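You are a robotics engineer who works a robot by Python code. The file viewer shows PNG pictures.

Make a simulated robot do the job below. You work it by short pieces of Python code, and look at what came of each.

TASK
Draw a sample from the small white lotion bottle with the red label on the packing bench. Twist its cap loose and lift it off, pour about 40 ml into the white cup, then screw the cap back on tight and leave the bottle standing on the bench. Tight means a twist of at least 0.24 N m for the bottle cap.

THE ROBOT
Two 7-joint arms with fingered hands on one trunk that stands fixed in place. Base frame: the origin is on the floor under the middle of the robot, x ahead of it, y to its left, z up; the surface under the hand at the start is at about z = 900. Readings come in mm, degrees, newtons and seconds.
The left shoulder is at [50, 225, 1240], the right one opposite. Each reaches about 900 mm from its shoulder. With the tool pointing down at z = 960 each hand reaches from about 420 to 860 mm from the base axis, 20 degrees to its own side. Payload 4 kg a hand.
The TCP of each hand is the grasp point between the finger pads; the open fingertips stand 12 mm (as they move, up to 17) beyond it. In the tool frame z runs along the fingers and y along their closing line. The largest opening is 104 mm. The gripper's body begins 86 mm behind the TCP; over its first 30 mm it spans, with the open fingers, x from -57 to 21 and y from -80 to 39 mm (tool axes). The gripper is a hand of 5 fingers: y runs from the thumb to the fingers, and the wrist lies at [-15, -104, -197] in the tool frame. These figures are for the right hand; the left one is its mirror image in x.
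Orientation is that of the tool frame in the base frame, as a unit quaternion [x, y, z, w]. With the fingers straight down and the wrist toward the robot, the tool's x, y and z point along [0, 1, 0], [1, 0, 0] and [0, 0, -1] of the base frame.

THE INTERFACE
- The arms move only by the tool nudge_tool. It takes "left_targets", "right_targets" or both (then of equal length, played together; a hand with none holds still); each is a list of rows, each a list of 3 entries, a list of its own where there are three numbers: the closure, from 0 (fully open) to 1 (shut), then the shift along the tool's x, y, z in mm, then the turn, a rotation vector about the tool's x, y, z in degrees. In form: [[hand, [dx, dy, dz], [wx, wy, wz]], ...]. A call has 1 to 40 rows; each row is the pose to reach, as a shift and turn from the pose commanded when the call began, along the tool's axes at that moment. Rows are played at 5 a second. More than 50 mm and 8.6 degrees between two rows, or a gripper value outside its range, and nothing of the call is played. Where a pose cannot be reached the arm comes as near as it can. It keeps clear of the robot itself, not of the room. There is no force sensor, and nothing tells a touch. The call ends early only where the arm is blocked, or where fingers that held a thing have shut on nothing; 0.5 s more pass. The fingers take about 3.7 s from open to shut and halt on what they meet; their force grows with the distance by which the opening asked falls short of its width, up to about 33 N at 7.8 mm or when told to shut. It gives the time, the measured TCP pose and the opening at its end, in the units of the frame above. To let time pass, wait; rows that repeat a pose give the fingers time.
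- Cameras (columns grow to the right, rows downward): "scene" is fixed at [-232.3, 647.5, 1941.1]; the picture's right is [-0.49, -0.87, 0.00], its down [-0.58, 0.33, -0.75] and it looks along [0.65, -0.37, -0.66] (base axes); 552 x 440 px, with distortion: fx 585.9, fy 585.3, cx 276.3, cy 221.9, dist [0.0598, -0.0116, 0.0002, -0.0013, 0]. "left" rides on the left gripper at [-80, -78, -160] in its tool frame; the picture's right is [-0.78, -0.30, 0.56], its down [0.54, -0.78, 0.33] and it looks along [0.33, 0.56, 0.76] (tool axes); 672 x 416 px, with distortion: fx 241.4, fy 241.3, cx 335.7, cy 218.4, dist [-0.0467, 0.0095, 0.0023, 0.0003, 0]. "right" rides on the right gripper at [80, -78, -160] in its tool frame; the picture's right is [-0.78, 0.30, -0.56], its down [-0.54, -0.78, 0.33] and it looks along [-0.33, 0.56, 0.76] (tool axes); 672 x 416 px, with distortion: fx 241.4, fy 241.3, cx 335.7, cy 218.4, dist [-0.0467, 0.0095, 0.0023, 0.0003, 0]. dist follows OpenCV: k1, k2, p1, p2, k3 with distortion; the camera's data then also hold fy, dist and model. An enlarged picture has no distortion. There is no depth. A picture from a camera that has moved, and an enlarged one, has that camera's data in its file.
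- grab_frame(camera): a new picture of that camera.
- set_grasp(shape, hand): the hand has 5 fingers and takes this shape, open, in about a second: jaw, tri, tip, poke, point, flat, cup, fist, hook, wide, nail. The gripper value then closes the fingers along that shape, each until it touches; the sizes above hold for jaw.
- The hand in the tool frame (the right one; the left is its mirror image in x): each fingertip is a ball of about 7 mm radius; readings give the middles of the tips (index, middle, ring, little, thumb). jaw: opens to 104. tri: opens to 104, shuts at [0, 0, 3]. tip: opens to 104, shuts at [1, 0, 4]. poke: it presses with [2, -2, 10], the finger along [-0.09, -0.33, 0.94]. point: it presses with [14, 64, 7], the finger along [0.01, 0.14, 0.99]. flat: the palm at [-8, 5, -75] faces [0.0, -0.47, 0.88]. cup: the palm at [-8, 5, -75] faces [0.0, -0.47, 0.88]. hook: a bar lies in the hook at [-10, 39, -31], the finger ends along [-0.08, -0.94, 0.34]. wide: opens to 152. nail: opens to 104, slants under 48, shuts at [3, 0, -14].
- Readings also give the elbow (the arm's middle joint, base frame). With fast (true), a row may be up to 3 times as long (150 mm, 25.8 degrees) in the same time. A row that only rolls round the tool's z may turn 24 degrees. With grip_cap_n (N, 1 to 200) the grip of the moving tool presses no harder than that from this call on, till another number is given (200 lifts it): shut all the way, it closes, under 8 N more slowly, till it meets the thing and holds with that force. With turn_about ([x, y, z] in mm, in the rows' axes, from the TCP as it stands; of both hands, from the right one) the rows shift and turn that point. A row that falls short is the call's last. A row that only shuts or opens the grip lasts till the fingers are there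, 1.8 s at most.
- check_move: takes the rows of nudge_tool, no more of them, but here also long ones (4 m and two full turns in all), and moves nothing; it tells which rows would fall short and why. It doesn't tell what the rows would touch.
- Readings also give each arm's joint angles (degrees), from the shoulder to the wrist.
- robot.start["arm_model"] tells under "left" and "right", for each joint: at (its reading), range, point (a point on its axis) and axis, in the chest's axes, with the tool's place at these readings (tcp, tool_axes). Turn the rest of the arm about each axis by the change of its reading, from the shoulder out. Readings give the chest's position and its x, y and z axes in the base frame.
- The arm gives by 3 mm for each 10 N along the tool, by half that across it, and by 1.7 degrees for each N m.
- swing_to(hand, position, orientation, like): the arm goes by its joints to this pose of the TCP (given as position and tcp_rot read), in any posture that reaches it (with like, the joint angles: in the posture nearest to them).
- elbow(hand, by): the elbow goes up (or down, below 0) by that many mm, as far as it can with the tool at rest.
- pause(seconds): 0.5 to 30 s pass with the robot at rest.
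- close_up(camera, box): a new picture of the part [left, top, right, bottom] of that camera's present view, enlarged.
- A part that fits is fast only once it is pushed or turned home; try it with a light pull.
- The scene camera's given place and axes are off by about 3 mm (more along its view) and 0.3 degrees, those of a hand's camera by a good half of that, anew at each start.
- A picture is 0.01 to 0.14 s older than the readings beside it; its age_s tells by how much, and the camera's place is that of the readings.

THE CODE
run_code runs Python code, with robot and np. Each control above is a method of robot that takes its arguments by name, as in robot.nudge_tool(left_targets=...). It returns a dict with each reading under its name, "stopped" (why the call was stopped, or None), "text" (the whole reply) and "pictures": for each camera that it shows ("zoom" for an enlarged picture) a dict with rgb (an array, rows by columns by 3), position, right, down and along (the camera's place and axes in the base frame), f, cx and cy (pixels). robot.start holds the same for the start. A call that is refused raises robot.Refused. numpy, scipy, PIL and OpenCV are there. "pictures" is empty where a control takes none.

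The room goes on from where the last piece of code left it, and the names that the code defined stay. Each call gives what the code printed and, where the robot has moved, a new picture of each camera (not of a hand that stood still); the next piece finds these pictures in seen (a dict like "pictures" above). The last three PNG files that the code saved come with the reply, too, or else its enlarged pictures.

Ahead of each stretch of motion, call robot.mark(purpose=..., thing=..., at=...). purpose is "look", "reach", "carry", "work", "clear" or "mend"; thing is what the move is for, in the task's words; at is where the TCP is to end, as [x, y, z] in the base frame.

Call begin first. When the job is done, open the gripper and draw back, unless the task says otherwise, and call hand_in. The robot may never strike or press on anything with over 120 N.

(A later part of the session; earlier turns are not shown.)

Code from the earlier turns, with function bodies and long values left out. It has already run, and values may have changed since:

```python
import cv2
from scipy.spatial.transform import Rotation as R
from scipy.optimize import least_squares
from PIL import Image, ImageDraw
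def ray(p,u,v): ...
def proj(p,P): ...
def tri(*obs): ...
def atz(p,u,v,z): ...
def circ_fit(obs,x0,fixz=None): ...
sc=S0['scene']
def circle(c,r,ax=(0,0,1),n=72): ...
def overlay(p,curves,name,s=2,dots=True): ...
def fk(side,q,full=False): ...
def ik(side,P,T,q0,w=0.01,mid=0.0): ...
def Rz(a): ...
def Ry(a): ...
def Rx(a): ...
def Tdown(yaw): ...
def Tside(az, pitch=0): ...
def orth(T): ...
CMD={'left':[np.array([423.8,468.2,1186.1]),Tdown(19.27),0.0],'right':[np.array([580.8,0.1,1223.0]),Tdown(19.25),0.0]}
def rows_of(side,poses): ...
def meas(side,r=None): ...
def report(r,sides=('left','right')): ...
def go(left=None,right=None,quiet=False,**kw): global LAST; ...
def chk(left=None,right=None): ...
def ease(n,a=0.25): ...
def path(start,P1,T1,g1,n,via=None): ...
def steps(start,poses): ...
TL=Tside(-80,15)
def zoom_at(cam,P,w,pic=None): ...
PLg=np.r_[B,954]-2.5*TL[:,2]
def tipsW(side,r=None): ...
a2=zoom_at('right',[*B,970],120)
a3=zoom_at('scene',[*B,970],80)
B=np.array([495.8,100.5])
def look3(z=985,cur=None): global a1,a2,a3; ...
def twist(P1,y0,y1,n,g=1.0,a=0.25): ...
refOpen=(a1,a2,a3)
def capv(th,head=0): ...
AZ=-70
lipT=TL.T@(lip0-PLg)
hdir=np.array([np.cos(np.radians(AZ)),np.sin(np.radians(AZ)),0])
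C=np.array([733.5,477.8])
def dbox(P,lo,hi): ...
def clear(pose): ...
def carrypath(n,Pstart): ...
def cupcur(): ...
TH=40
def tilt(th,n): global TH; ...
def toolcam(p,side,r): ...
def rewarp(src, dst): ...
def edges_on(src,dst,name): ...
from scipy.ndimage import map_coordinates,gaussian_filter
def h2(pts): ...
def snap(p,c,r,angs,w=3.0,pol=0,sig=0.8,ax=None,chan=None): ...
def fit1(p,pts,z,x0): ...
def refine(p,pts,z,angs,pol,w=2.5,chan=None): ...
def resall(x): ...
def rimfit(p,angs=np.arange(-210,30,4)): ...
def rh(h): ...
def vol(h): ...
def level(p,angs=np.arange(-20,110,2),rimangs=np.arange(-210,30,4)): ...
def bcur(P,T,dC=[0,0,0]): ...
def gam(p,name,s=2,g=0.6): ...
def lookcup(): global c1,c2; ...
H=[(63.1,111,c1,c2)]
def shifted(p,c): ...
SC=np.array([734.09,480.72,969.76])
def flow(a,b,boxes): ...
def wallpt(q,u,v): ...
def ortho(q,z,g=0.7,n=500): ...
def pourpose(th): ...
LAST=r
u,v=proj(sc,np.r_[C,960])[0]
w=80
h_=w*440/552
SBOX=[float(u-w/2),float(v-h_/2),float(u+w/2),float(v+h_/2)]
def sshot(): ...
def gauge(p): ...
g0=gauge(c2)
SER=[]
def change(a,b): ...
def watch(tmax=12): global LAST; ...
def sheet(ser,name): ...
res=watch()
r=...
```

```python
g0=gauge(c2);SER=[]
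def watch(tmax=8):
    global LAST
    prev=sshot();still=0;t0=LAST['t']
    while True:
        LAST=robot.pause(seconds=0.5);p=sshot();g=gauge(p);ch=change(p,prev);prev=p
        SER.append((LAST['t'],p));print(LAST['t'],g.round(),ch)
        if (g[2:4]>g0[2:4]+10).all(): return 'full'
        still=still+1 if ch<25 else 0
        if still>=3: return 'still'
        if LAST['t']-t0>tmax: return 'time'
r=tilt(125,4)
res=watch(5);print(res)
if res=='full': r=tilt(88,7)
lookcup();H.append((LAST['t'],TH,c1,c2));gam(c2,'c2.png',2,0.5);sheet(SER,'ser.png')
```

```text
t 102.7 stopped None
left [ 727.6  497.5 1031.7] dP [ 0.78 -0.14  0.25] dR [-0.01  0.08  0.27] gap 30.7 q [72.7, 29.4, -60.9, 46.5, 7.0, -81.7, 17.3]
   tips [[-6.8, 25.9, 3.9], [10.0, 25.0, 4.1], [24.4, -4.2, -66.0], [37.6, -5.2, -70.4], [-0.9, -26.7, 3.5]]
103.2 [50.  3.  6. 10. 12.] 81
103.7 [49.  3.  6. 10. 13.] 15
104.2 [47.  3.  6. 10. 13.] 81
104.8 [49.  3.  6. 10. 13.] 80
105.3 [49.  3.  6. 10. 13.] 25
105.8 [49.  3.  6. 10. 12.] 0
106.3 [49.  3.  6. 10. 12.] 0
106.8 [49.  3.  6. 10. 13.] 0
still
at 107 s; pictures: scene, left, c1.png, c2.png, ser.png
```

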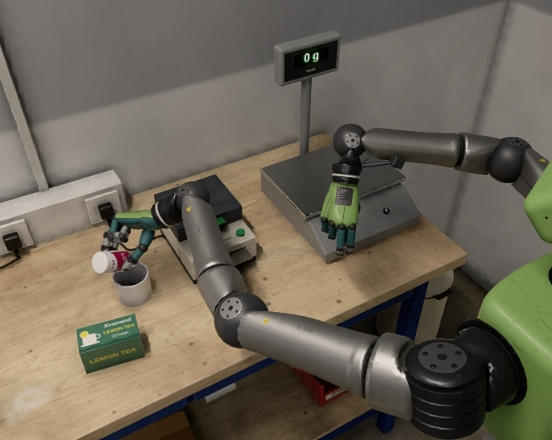

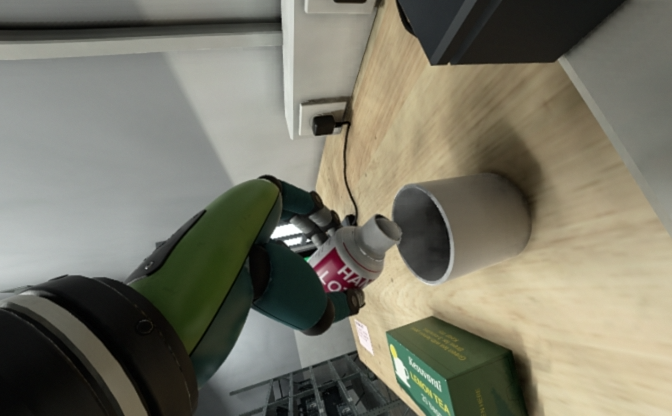

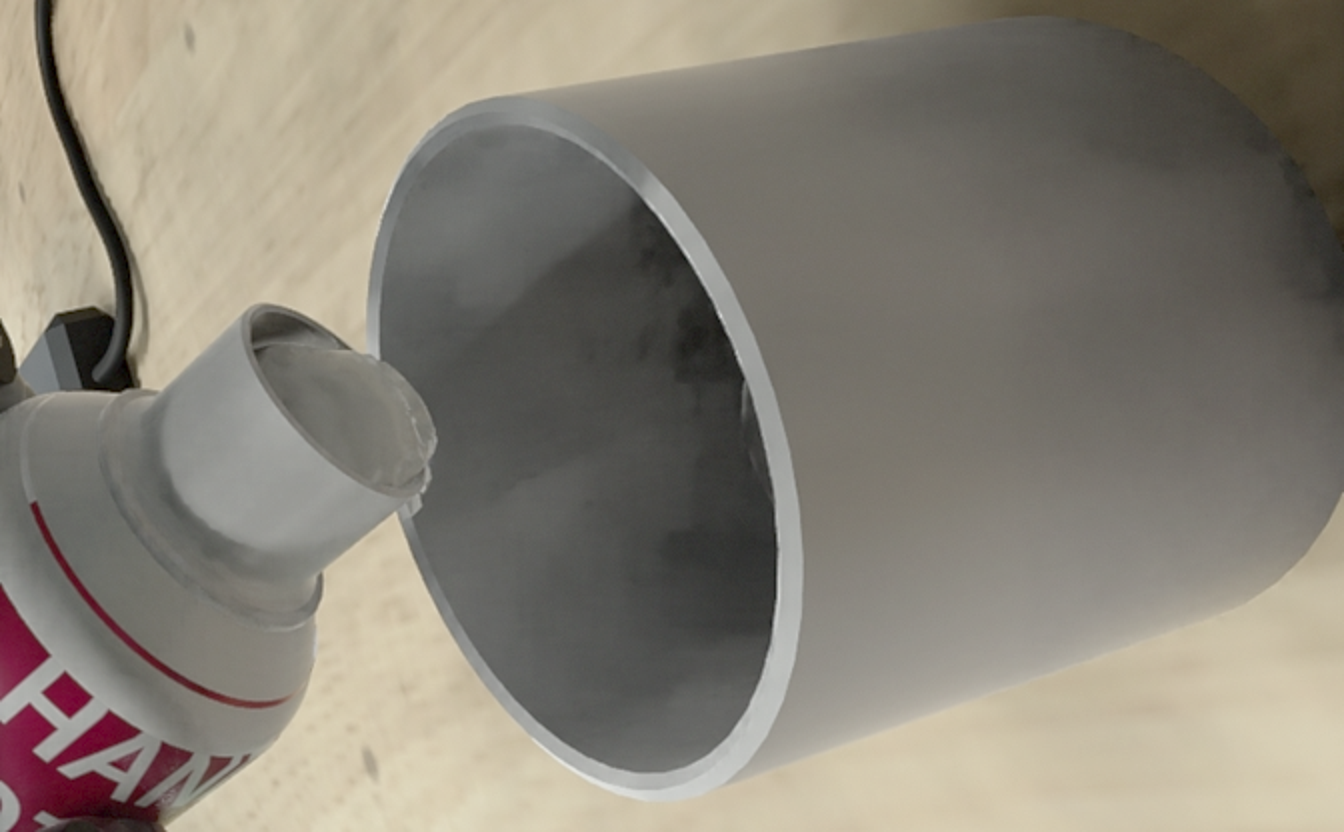

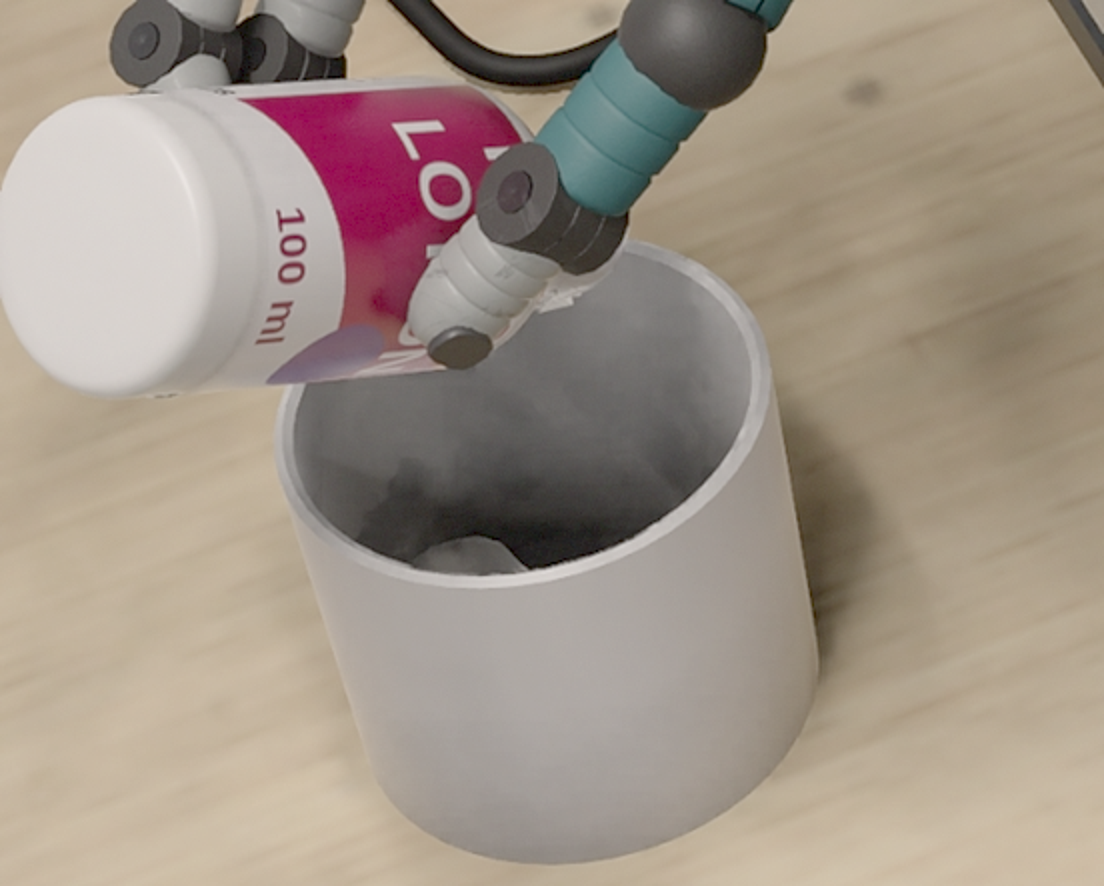

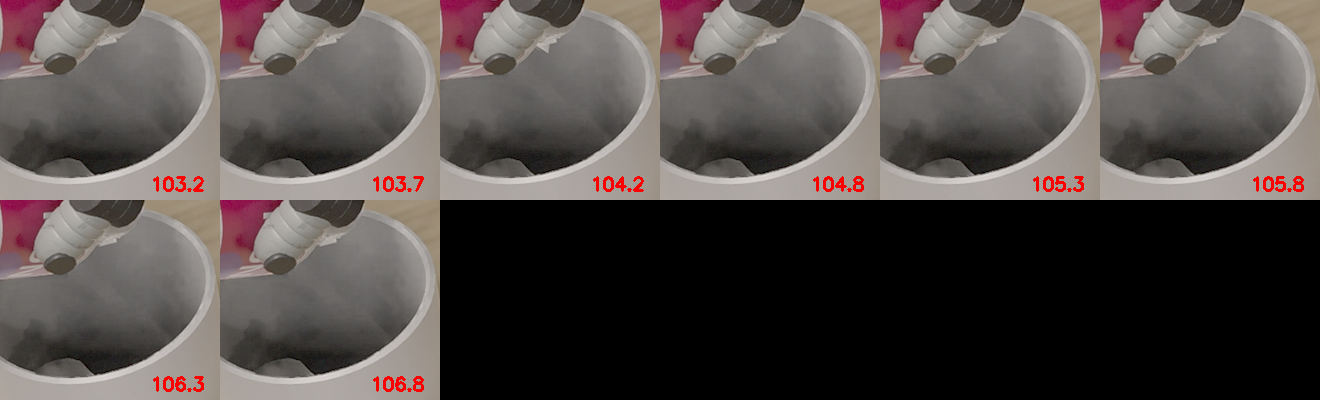

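```python
import time
g0=gauge(c2);SER=[]
def watch(tmax=7):
    global LAST
    prev=sshot();still=0;t0=LAST['t']
    while True:
        LAST=robot.pause(seconds=0.5);p=sshot();g=gauge(p);ch=change(p,prev);prev=p
        SER.append((LAST['t'],p));print(LAST['t'],g.round(),ch)
        if (g[3:]>g0[3:]+11).any():
            time.sleep(0.15);p=sshot();g2=gauge(p);SER.append((round(LAST['t']+.15,2),p));print('again',g2.round())
            if (np.minimum(g,g2)[3:]>g0[3:]+11).any(): return 'full'
        still=still+1 if ch<25 else 0
        if still>=3: return 'still'
        if LAST['t']-t0>tmax: return 'time' if ch<150 else 'full'
r=tilt(127,3)
res=watch(7);print(res)
if res=='full': r=tilt(88,7)
lookcup();H.append((LAST['t'],TH,c1,c2));gam(c2,'c2.png',2,0.5);sheet(SER,'ser.png')
```

```text
t 107.7 stopped None
left [ 727.   496.9 1032.3] dP [-0.31  0.61 -0.24] dR [ 0.04 -0.27  0.26] gap 30.7 q [72.7, 29.0, -61.7, 46.4, 5.8, -82.3, 17.3]
   tips [[-6.8, 25.9, 3.9], [10.0, 25.0, 4.1], [24.4, -4.2, -66.0], [37.6, -5.2, -70.4], [-0.9, -26.7, 3.5]]
108.3 [70.  7.  5.  7.  8.] 2149
108.9 [73. 22.  5.  7.  9.] 1452
109.4 [73. 25. 17.  6. 11.] 1210
110.0 [74. 28. 30. 32. 34.] 1210
again [76. 31. 33. 22. 43.]
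full
t 112.1 stopped None
left [ 714.6  531.8 1008.6] dP [ 0.26 -0.12  0.1 ] dR [-0.11 -0.18  0.14] gap 30.7 q [66.1, 42.2, -42.5, 53.1, 33.4, -70.6, 17.1]
   tips [[-6.8, 25.9, 3.9], [10.0, 25.0, 4.1], [24.4, -4.2, -66.0], [37.6, -5.2, -70.4], [-0.9, -26.7, 3.5]]
at 112 s; pictures: scene, left, c1.png, c2.png, ser.png
```

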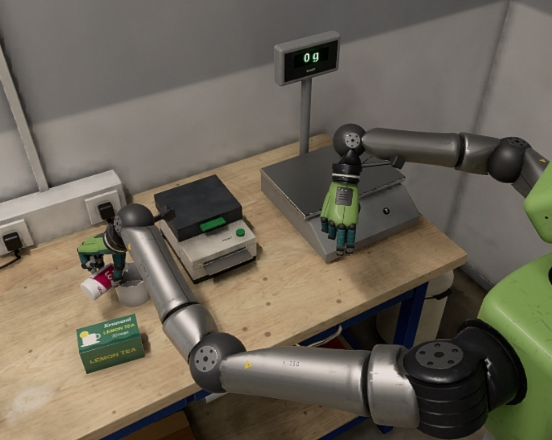

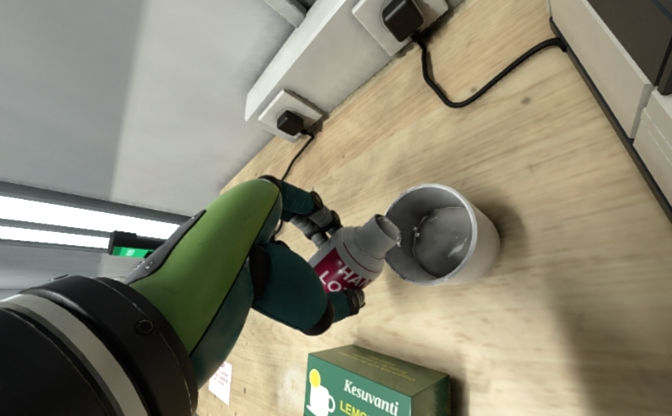

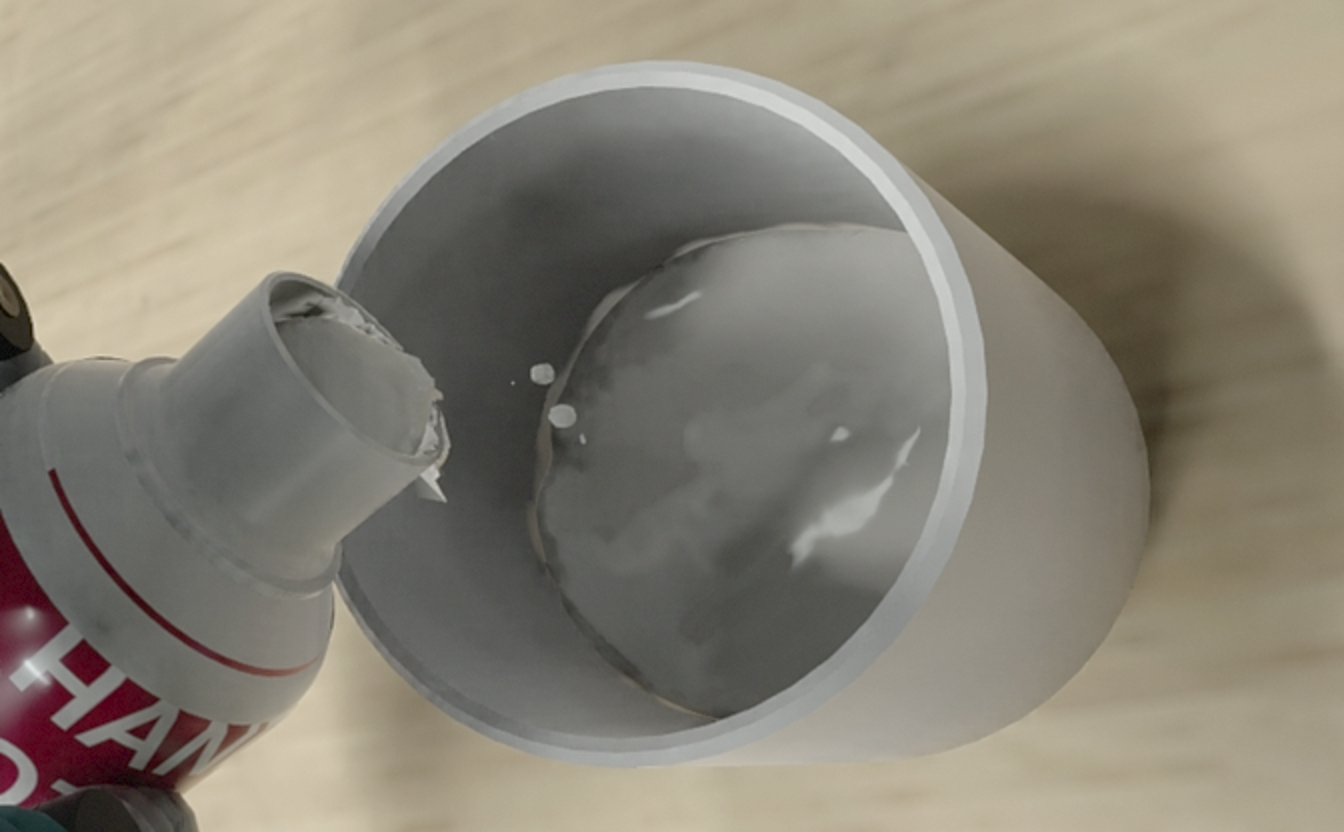

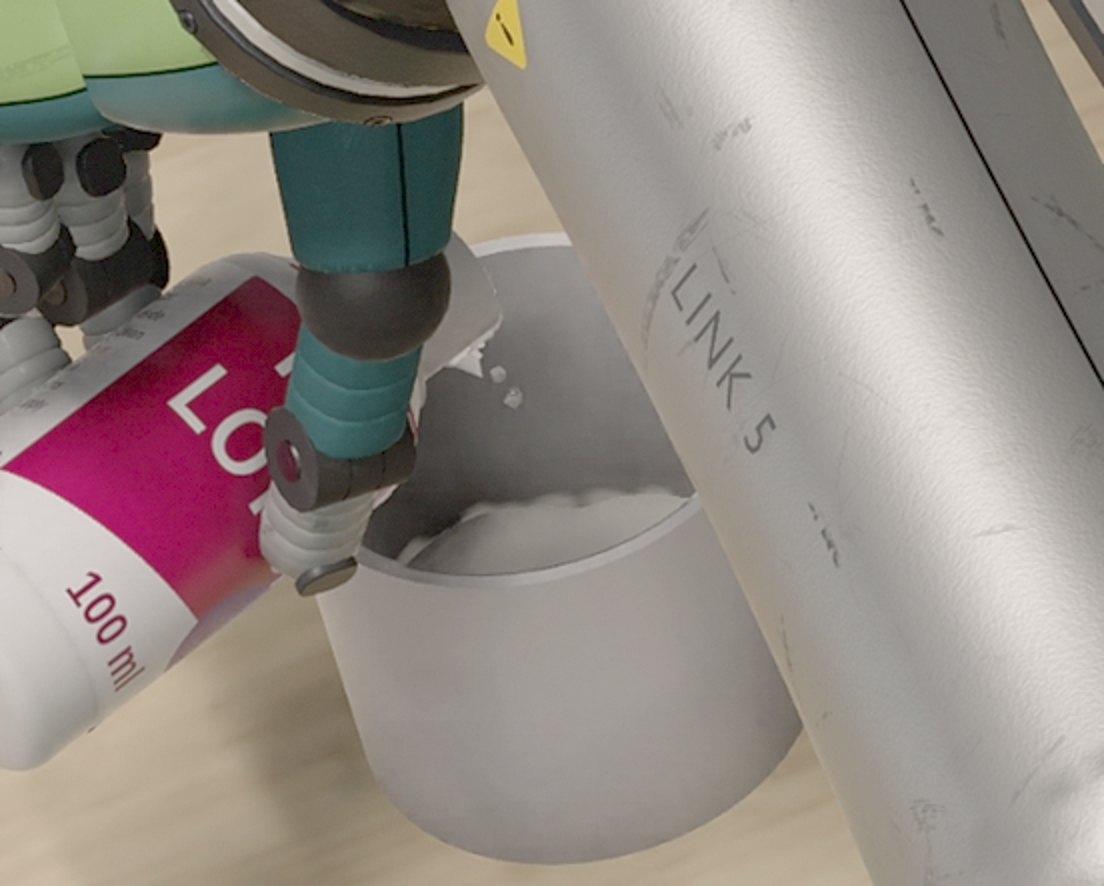

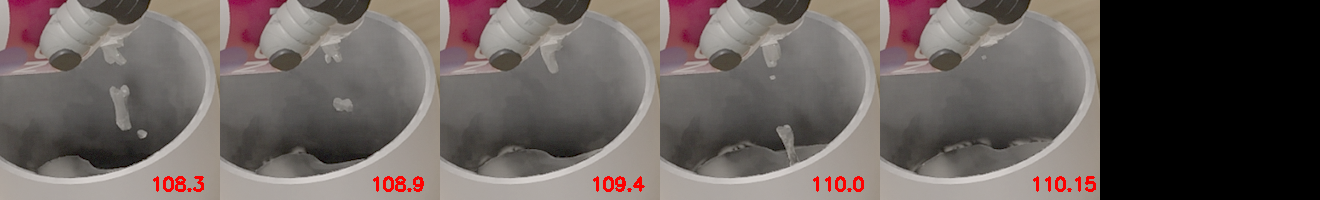

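```python
r=tilt(62,6)
lookcup();H.append((LAST['t'],TH,c1,c2))
e1=zoom_at('left',[*C,925],130);gam(e1,'d3.png',2,0.8)
c88,e=rimfit(H[-2][2]);q88=shifted(H[-2][2],c88);print(c88,e)
print('wall88',[wallpt(q88,*p) for p in h2([(905,232),(850,228),(790,227),(740,236),(690,252),(640,280),(600,325),(570,375),(550,440),(539,510),(550,580),(590,645),(650,695),(710,718)])])
s88=shifted(H[-2][3],SC)
print('scene',[wallpt(s88,*p) for p in h2([(410,562),(440,533),(480,515),(520,506),(570,505),(620,498),(670,497)])])
```

```text
t 114.1 stopped None
left [710.8 539.6 995.8] dP [-0.76  0.04 -0.72] dR [ 0.1  -0.24  0.03] gap 30.7 q [60.5, 45.1, -28.4, 47.2, 54.7, -63.3, 9.4]
   tips [[-6.8, 25.9, 3.9], [10.0, 25.0, 4.1], [24.4, -4.2, -66.0], [37.6, -5.2, -70.4], [-0.9, -26.7, 3.5]]
[732.42 477.72 972.14] 0.021001045615257397
wall88 [(-36, 8.9), (-22, 5.4), (-10, 7.4), (0, 8.5), (11, 10.3), (24, 11.8), (39, 11.2), (53, 11.3), (69, 11.4), (87, 14.3), (105, 16.9), (123, 17.4), (140, 16.8), (151, 11.9)]
scene [(33, 11.1), (21, 11.8), (8, 10.5), (-3, 8.8), (-16, 6.1), (-30, 6.8), (-45, 8.4)]
at 115 s; pictures: scene, left, c1.png, c2.png, d3.png
```

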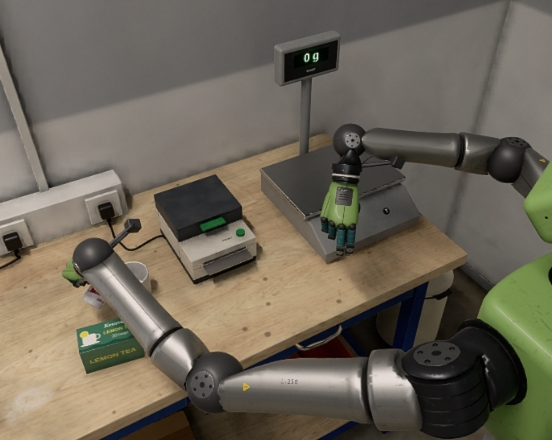

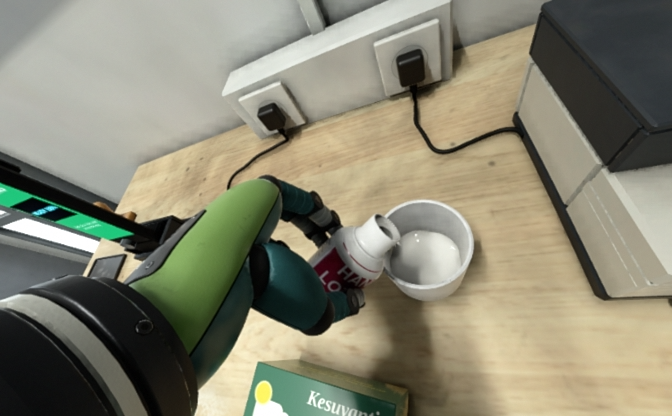

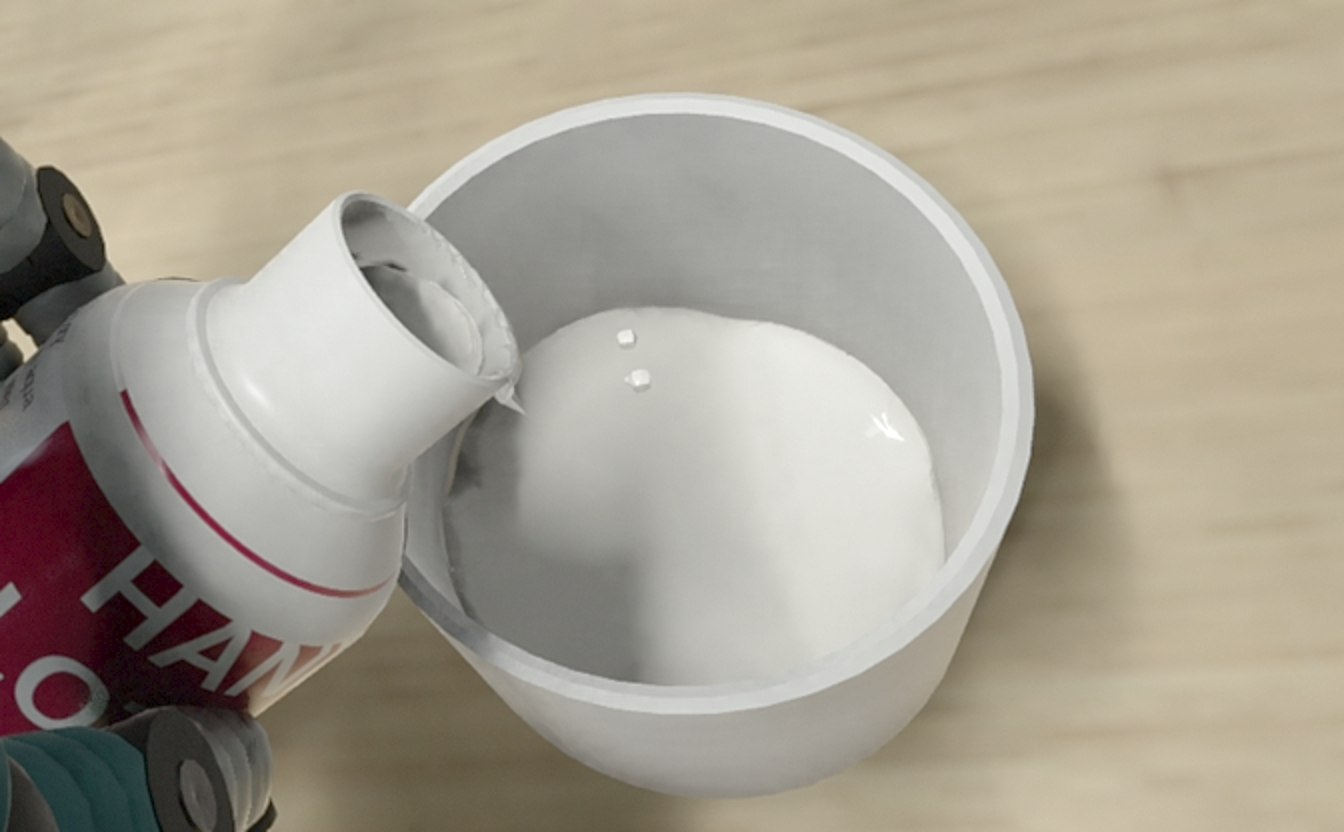

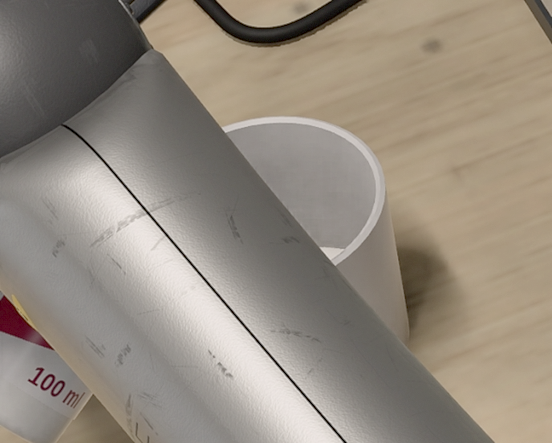

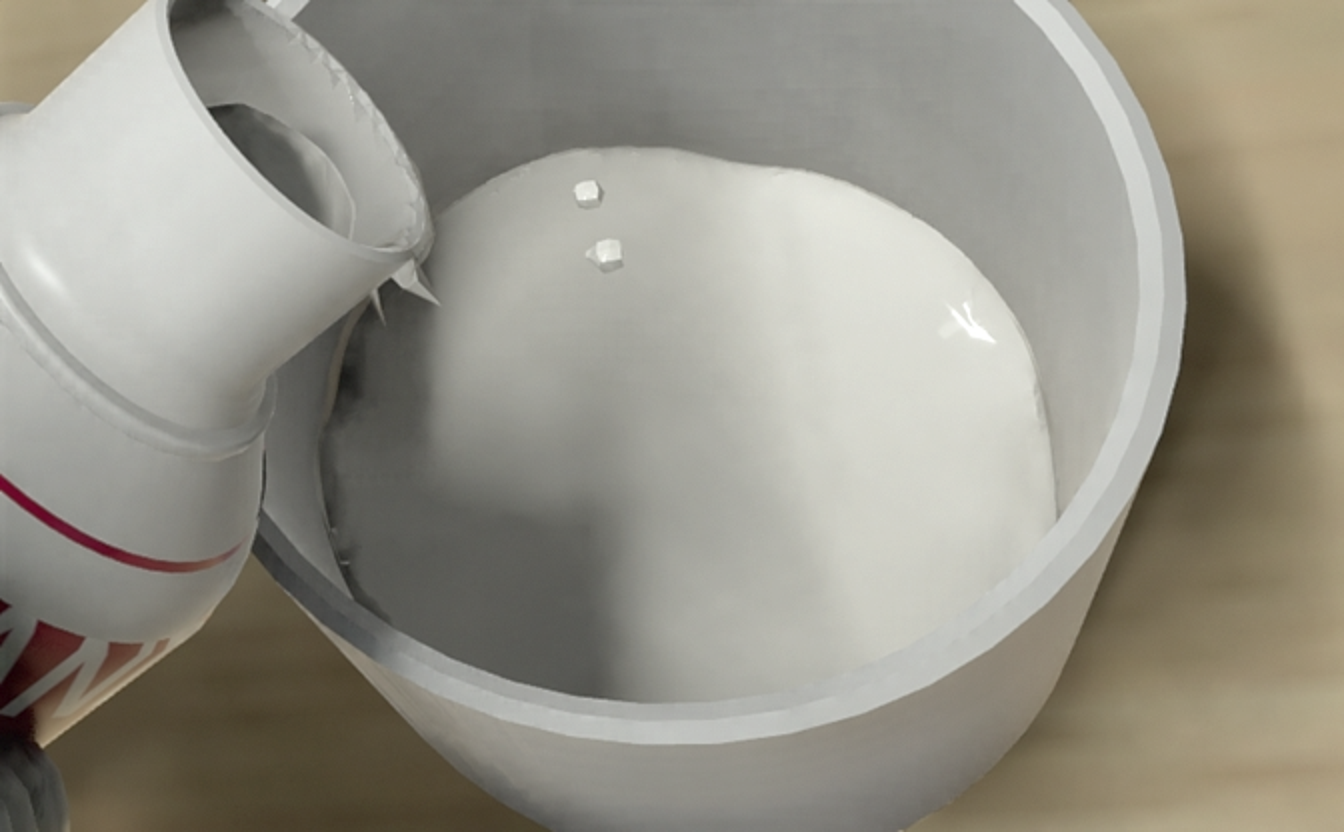

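```python
c62,e=rimfit(H[-1][2]);qe=shifted(e1,c62);print(c62,e)
print('wall62',[wallpt(qe,*p) for p in h2([(1057,510),(1050,440),(1030,350),(990,282),(930,225),(860,187),(800,169),(740,162),(690,152),(630,147),(570,151),(510,170),(450,205),(360,315),(338,380),(324,460),(330,540),(352,595)])])
print('drops',tri((qe,*h2([(588,193)])[0]),(q88,*h2([(542,373)])[0])))
P,T=meas('left')
cur_=zoom_at('left',P+T@(TL.T@(np.r_[B,980]-PLg)),200)
ref=refOpen[0]
w=rewarp(cur_,ref)
Image.fromarray(np.hstack([np.array(ref['rgb'])[90:416,110:460],w[90:416,110:460]])).resize((1400,652),Image.BICUBIC).save('cmp.png')
```

```text
[732.59 477.41 970.06] 0.015919919764993296
wall62 [(-98, -2.4), (-88, 1.1), (-77, 8.2), (-65, 10.0), (-52, 9.8), (-39, 8.5), (-28, 7.1), (-18, 5.5), (-10, 7.0), (0, 9.0), (10, 11.1), (20, 12.0), (33, 12.3), (58, 11.4), (70, 10.1), (86, 11.5), (102, 15.5), (115, 22.3)]
drops (array([ 2.82,  2.26, 72.81]), [0.01685733779970055, 0.01685733779970485])
at 115 s; pictures: cmp.png
```

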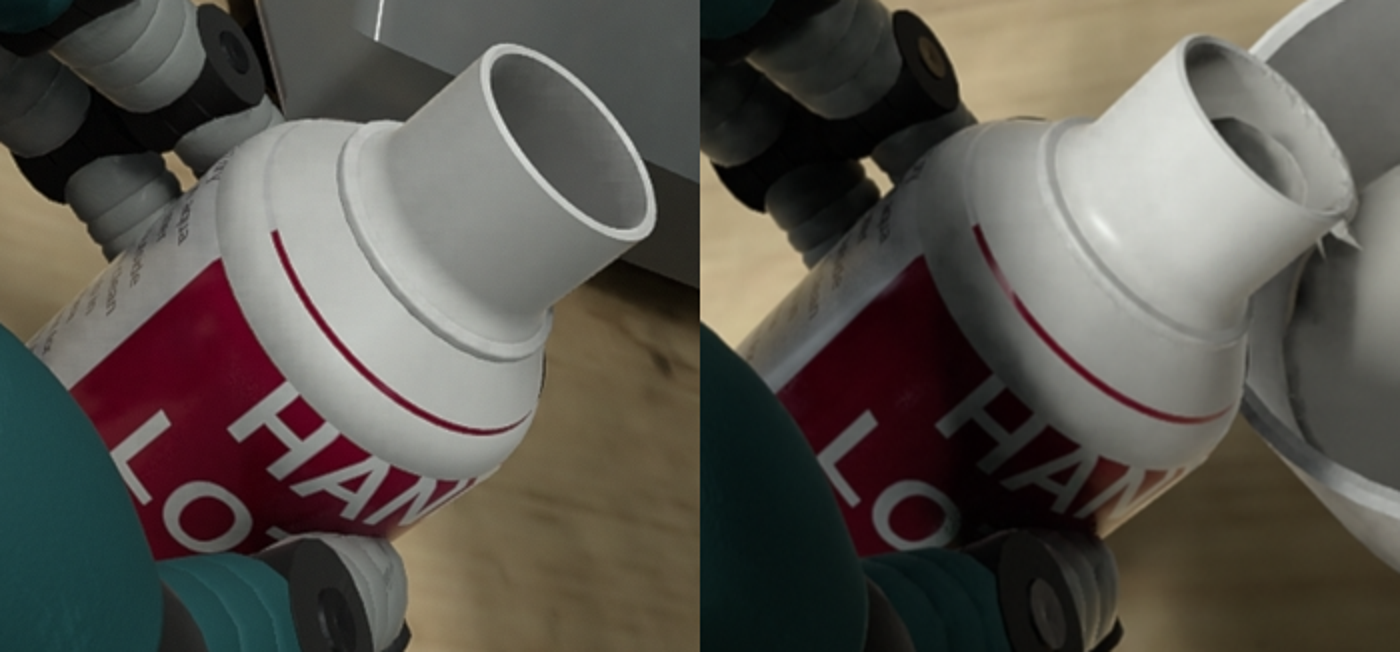

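```python
def feat(im):
    im=im.astype(np.float32)+3;return np.clip((im[...,0]/im[...,1]-1.0),0,1.0)
def hit_cyl(p,u,v,c,rr):
    o,d=ray(p,u,v);oo=o[:2]-c;a=d[:2]@d[:2];b=oo@d[:2];disc=b*b-a*(oo@oo-rr*rr)
    return o+d*(-b-np.sqrt(disc))/a if disc>0 else None
def cm(u,v): return ((u%700+0.5)/2-0.5+110,(v+0.5)/2-0.5+90)
mref=snap(ref,np.r_[495.5,100.5,1003.8],12.3,np.arange(-130,-10,6),4)
mo=[cm(*p) for p in [(503,43),(483,62),(560,68),(620,125),(652,180),(657,212),(632,241),(590,224),(540,178),(495,115)]]
for z in (1003,1004,1005): print(z,fit1(ref,mo,z,[*B,12]))
pairs=[((221,257),(924,253)),((227,429),(934,424)),((162,409),(868,409)),((110,453),(815,456)),((140,508),(847,510)),((285,379),(992,373)),((276,478),(989,473)),((200,517),(912,518)),((340,436),(1049,427)),((365,524),(1080,516))]
Bl=np.array([495.4,100.5])
P3=[hit_cyl(ref,*cm(*a),Bl,23) for a,b in pairs];uv=[cm(*b) for a,b in pairs]
P3.append(hit_cyl(ref,*cm(275,230),Bl,19.5));uv.append(cm(977,225))
P3=np.array(P3);uv=np.array(uv);print(P3)
mc=[cm(*p) for p in [(1196,33),(1177,52),(1182,90),(1215,145),(1270,198),(1325,223),(1345,217),(1230,44)]]
xm=fit1(ref,mo,1004,[*B,12])[0]
piv=np.r_[B,954]
def resp(x):
    Rm=R.from_rotvec(x[:3],degrees=True).as_matrix();f=lambda Q:(Q-piv)@Rm.T+piv+x[3:]
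    out=list((proj(ref,f(P3))-uv).ravel())
    cu=proj(ref,f(circle([*xm[:2],1004],xm[2],n=1440)))
    out+=[np.linalg.norm(cu-p,axis=1).min() for p in mc]
    return out+list(x[3:]*0.5)
s=least_squares(resp,np.zeros(6)+0.01,diff_step=None,loss='soft_l1');print(s.x,np.round(s.fun,1))
```

```text
1003 (array([496.91,  98.54,  12.73]), np.float64(0.13227269290569854))
1004 (array([495.48, 100.29,  12.55]), np.float64(0.13077485174225156))
1005 (array([494.05, 102.05,  12.36]), np.float64(0.12927268709271278))
[[493.87 123.45 972.68]
 [480.01 117.6  962.5 ]
 [484.99 121.01 956.57]
 [484.95 120.99 946.61]
 [479.41 117.03 945.67]
 [480.24 117.79 972.62]
 [475.4  111.86 962.47]
 [476.28 113.29 951.12]
 [475.14 111.39 972.37]
 [472.42  99.55 962.14]
 [494.94 119.99 977.99]]
[-0.25  2.13  1.17  0.7  -0.94 -0.55] [-0.5  1.1  0.4  1.   0.5  0.1  1.4 -0.   1.3 -0.2 -0.2  0.  -1.9 -0.1 -1.  -1.1 -0.5  0.3 -2.9  0.1 -0.7  0.7  0.8  0.1  0.8  1.2  1.   0.6  0.   0.3  0.4
 -0.5 -0.3]
at 115 s; pictures: none, as the robot has not moved
```

```python
corr=R.from_rotvec([0.25,-2.1,0],degrees=True)
PL2=piv+corr.apply(PLg-piv-np.array([0.7,-0.9,-0.3]));TL2=corr.as_matrix()@TL
back=carrypath(25,PL2)[::-1]
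back=[pourpose(t) for t in (61,58,54,49,44)]+back[2:]
nb=len(back)
back=[(p,R.from_rotvec(corr.as_rotvec()*np.clip((i-8)/(nb-14),0,1)).as_matrix()@t,g) for i,(p,t,g) in enumerate(back)]
print(steps(CMD['left'],back),np.min([clear(p) for p in back[:-5]],0))
robot.mark(purpose='carry',thing='lotion bottle (back to its place on the bench)',at=PL2.tolist())
r=go(back)
look3(985,[circle([*B,z],rr,n=36) for z,rr in [(901,22),(975,23),(1004,12.5)]])
edges_on(refOpen[2],a3,'a3.png');edges_on(refOpen[1],a2,'a2.png')
```

```text
(np.float64(40.93385855167462), np.float64(5.455887269873738)) [ 9. 24. 49. 38. 24. 26. 41. 42.]
t 120.9 stopped None
left [494.8 104.6 954. ] dP [-0.35  0.73 -0.94] dR [ 0.05 -0.04  0.25] gap 30.7 q [-3.8, 26.8, -10.4, 114.7, 68.5, -32.3, 37.6]
   tips [[-6.8, 25.9, 3.9], [10.0, 25.0, 4.1], [24.4, -4.2, -66.0], [37.6, -5.2, -70.4], [-0.9, -26.7, 3.5]]
right [ 498.4   60.7 1060.1] dP [2.6 0.7 0.1] dR [0.1  0.05 0.05] gap 23.5 q [87.9, 10.0, -83.3, 68.8, 122.4, -88.9, -80.2]
   tips [[8.8, 17.8, 3.7], [-9.0, 17.6, 3.6], [-25.4, -4.0, -65.2], [-37.2, -6.2, -69.2], [0.3, -19.9, 3.1]]
at 121 s; pictures: scene, left, a1.png, a3.png, a2.png
```

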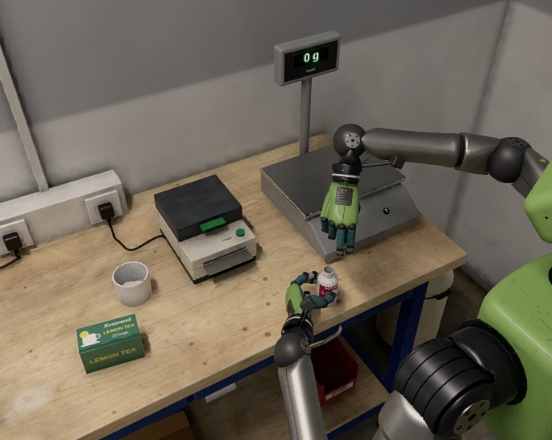

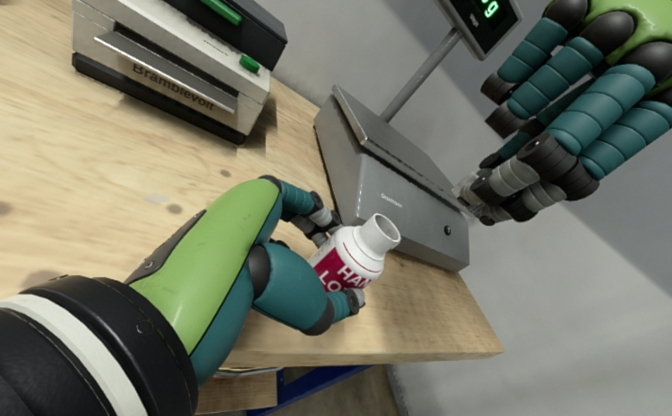

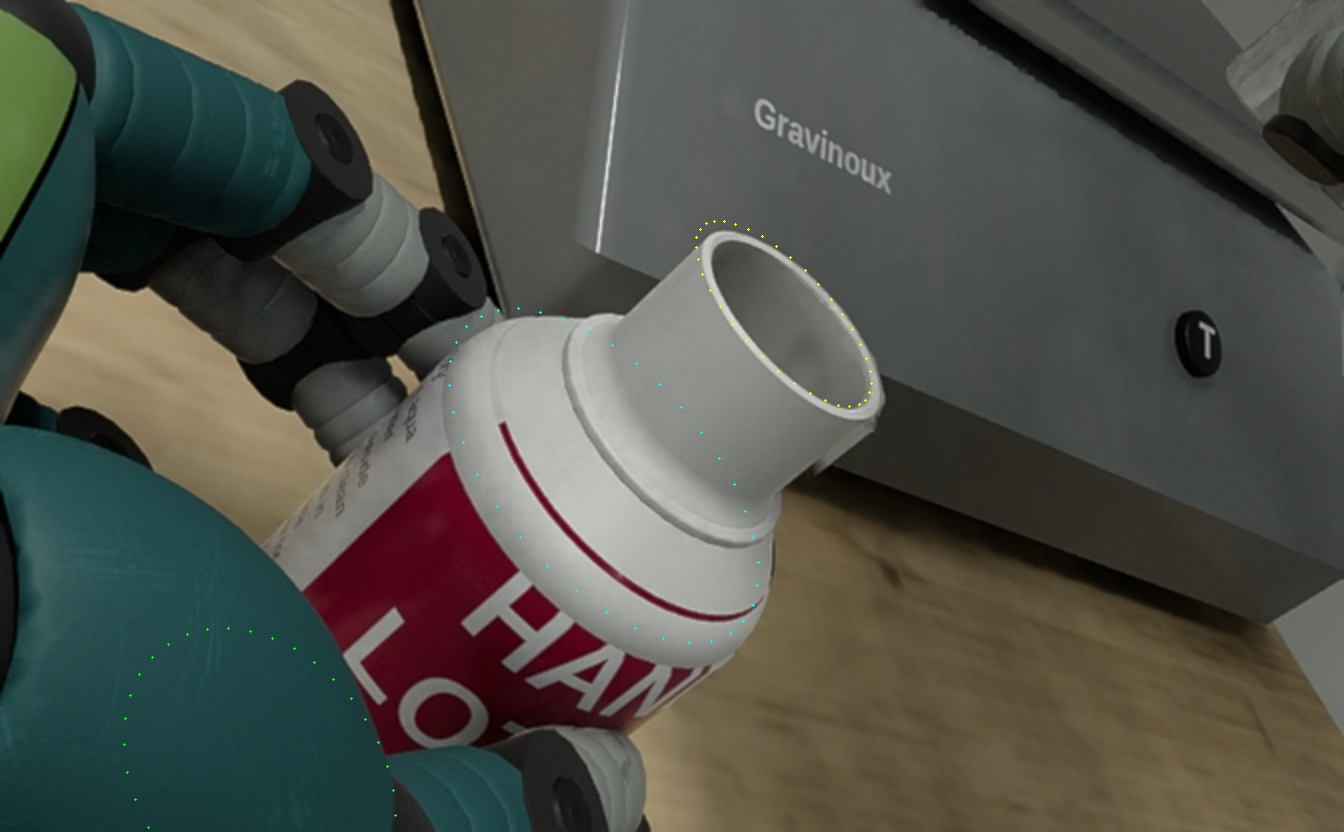

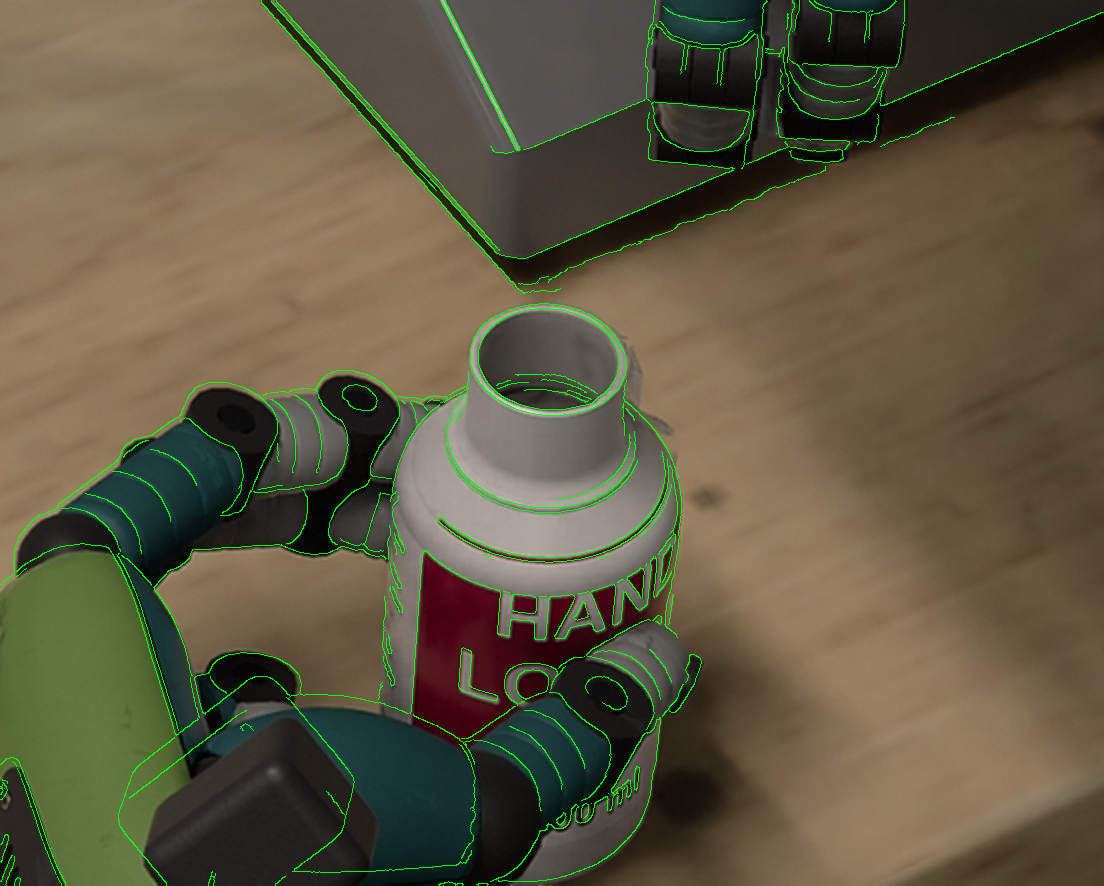

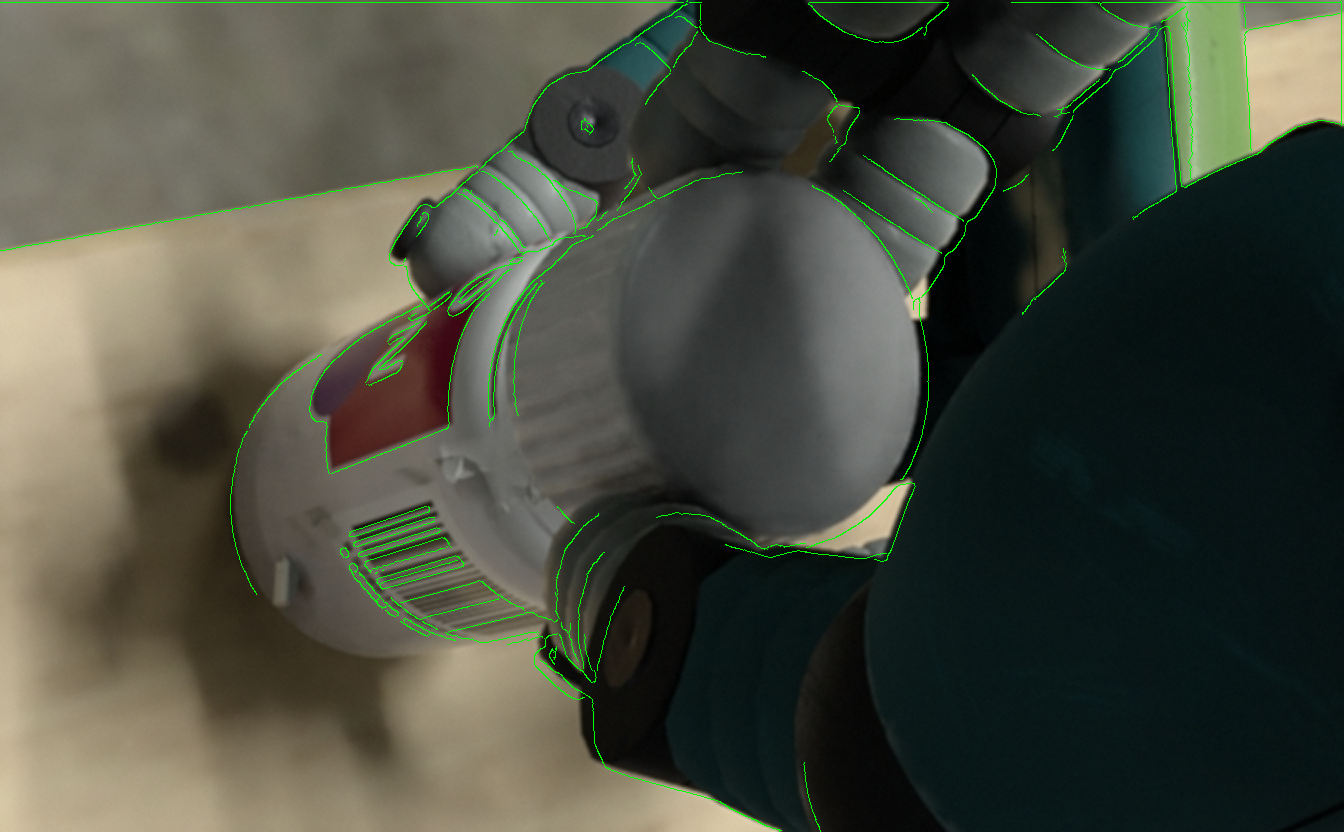

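```python
b1=robot.close_up(camera='left',box=[60,130,260,254])['pictures']['zoom']
b2=robot.close_up(camera='scene',box=[100,230,300,390])['pictures']['zoom']
b3=zoom_at('scene',[*C,940],75,sc)
gam(b1,'b1.png',2,1);gam(b2,'b2.png',2,1);gam(b3,'b3.png',2,0.8)
```

```text
at 124 s; pictures: b1.png, b2.png, b3.png
```

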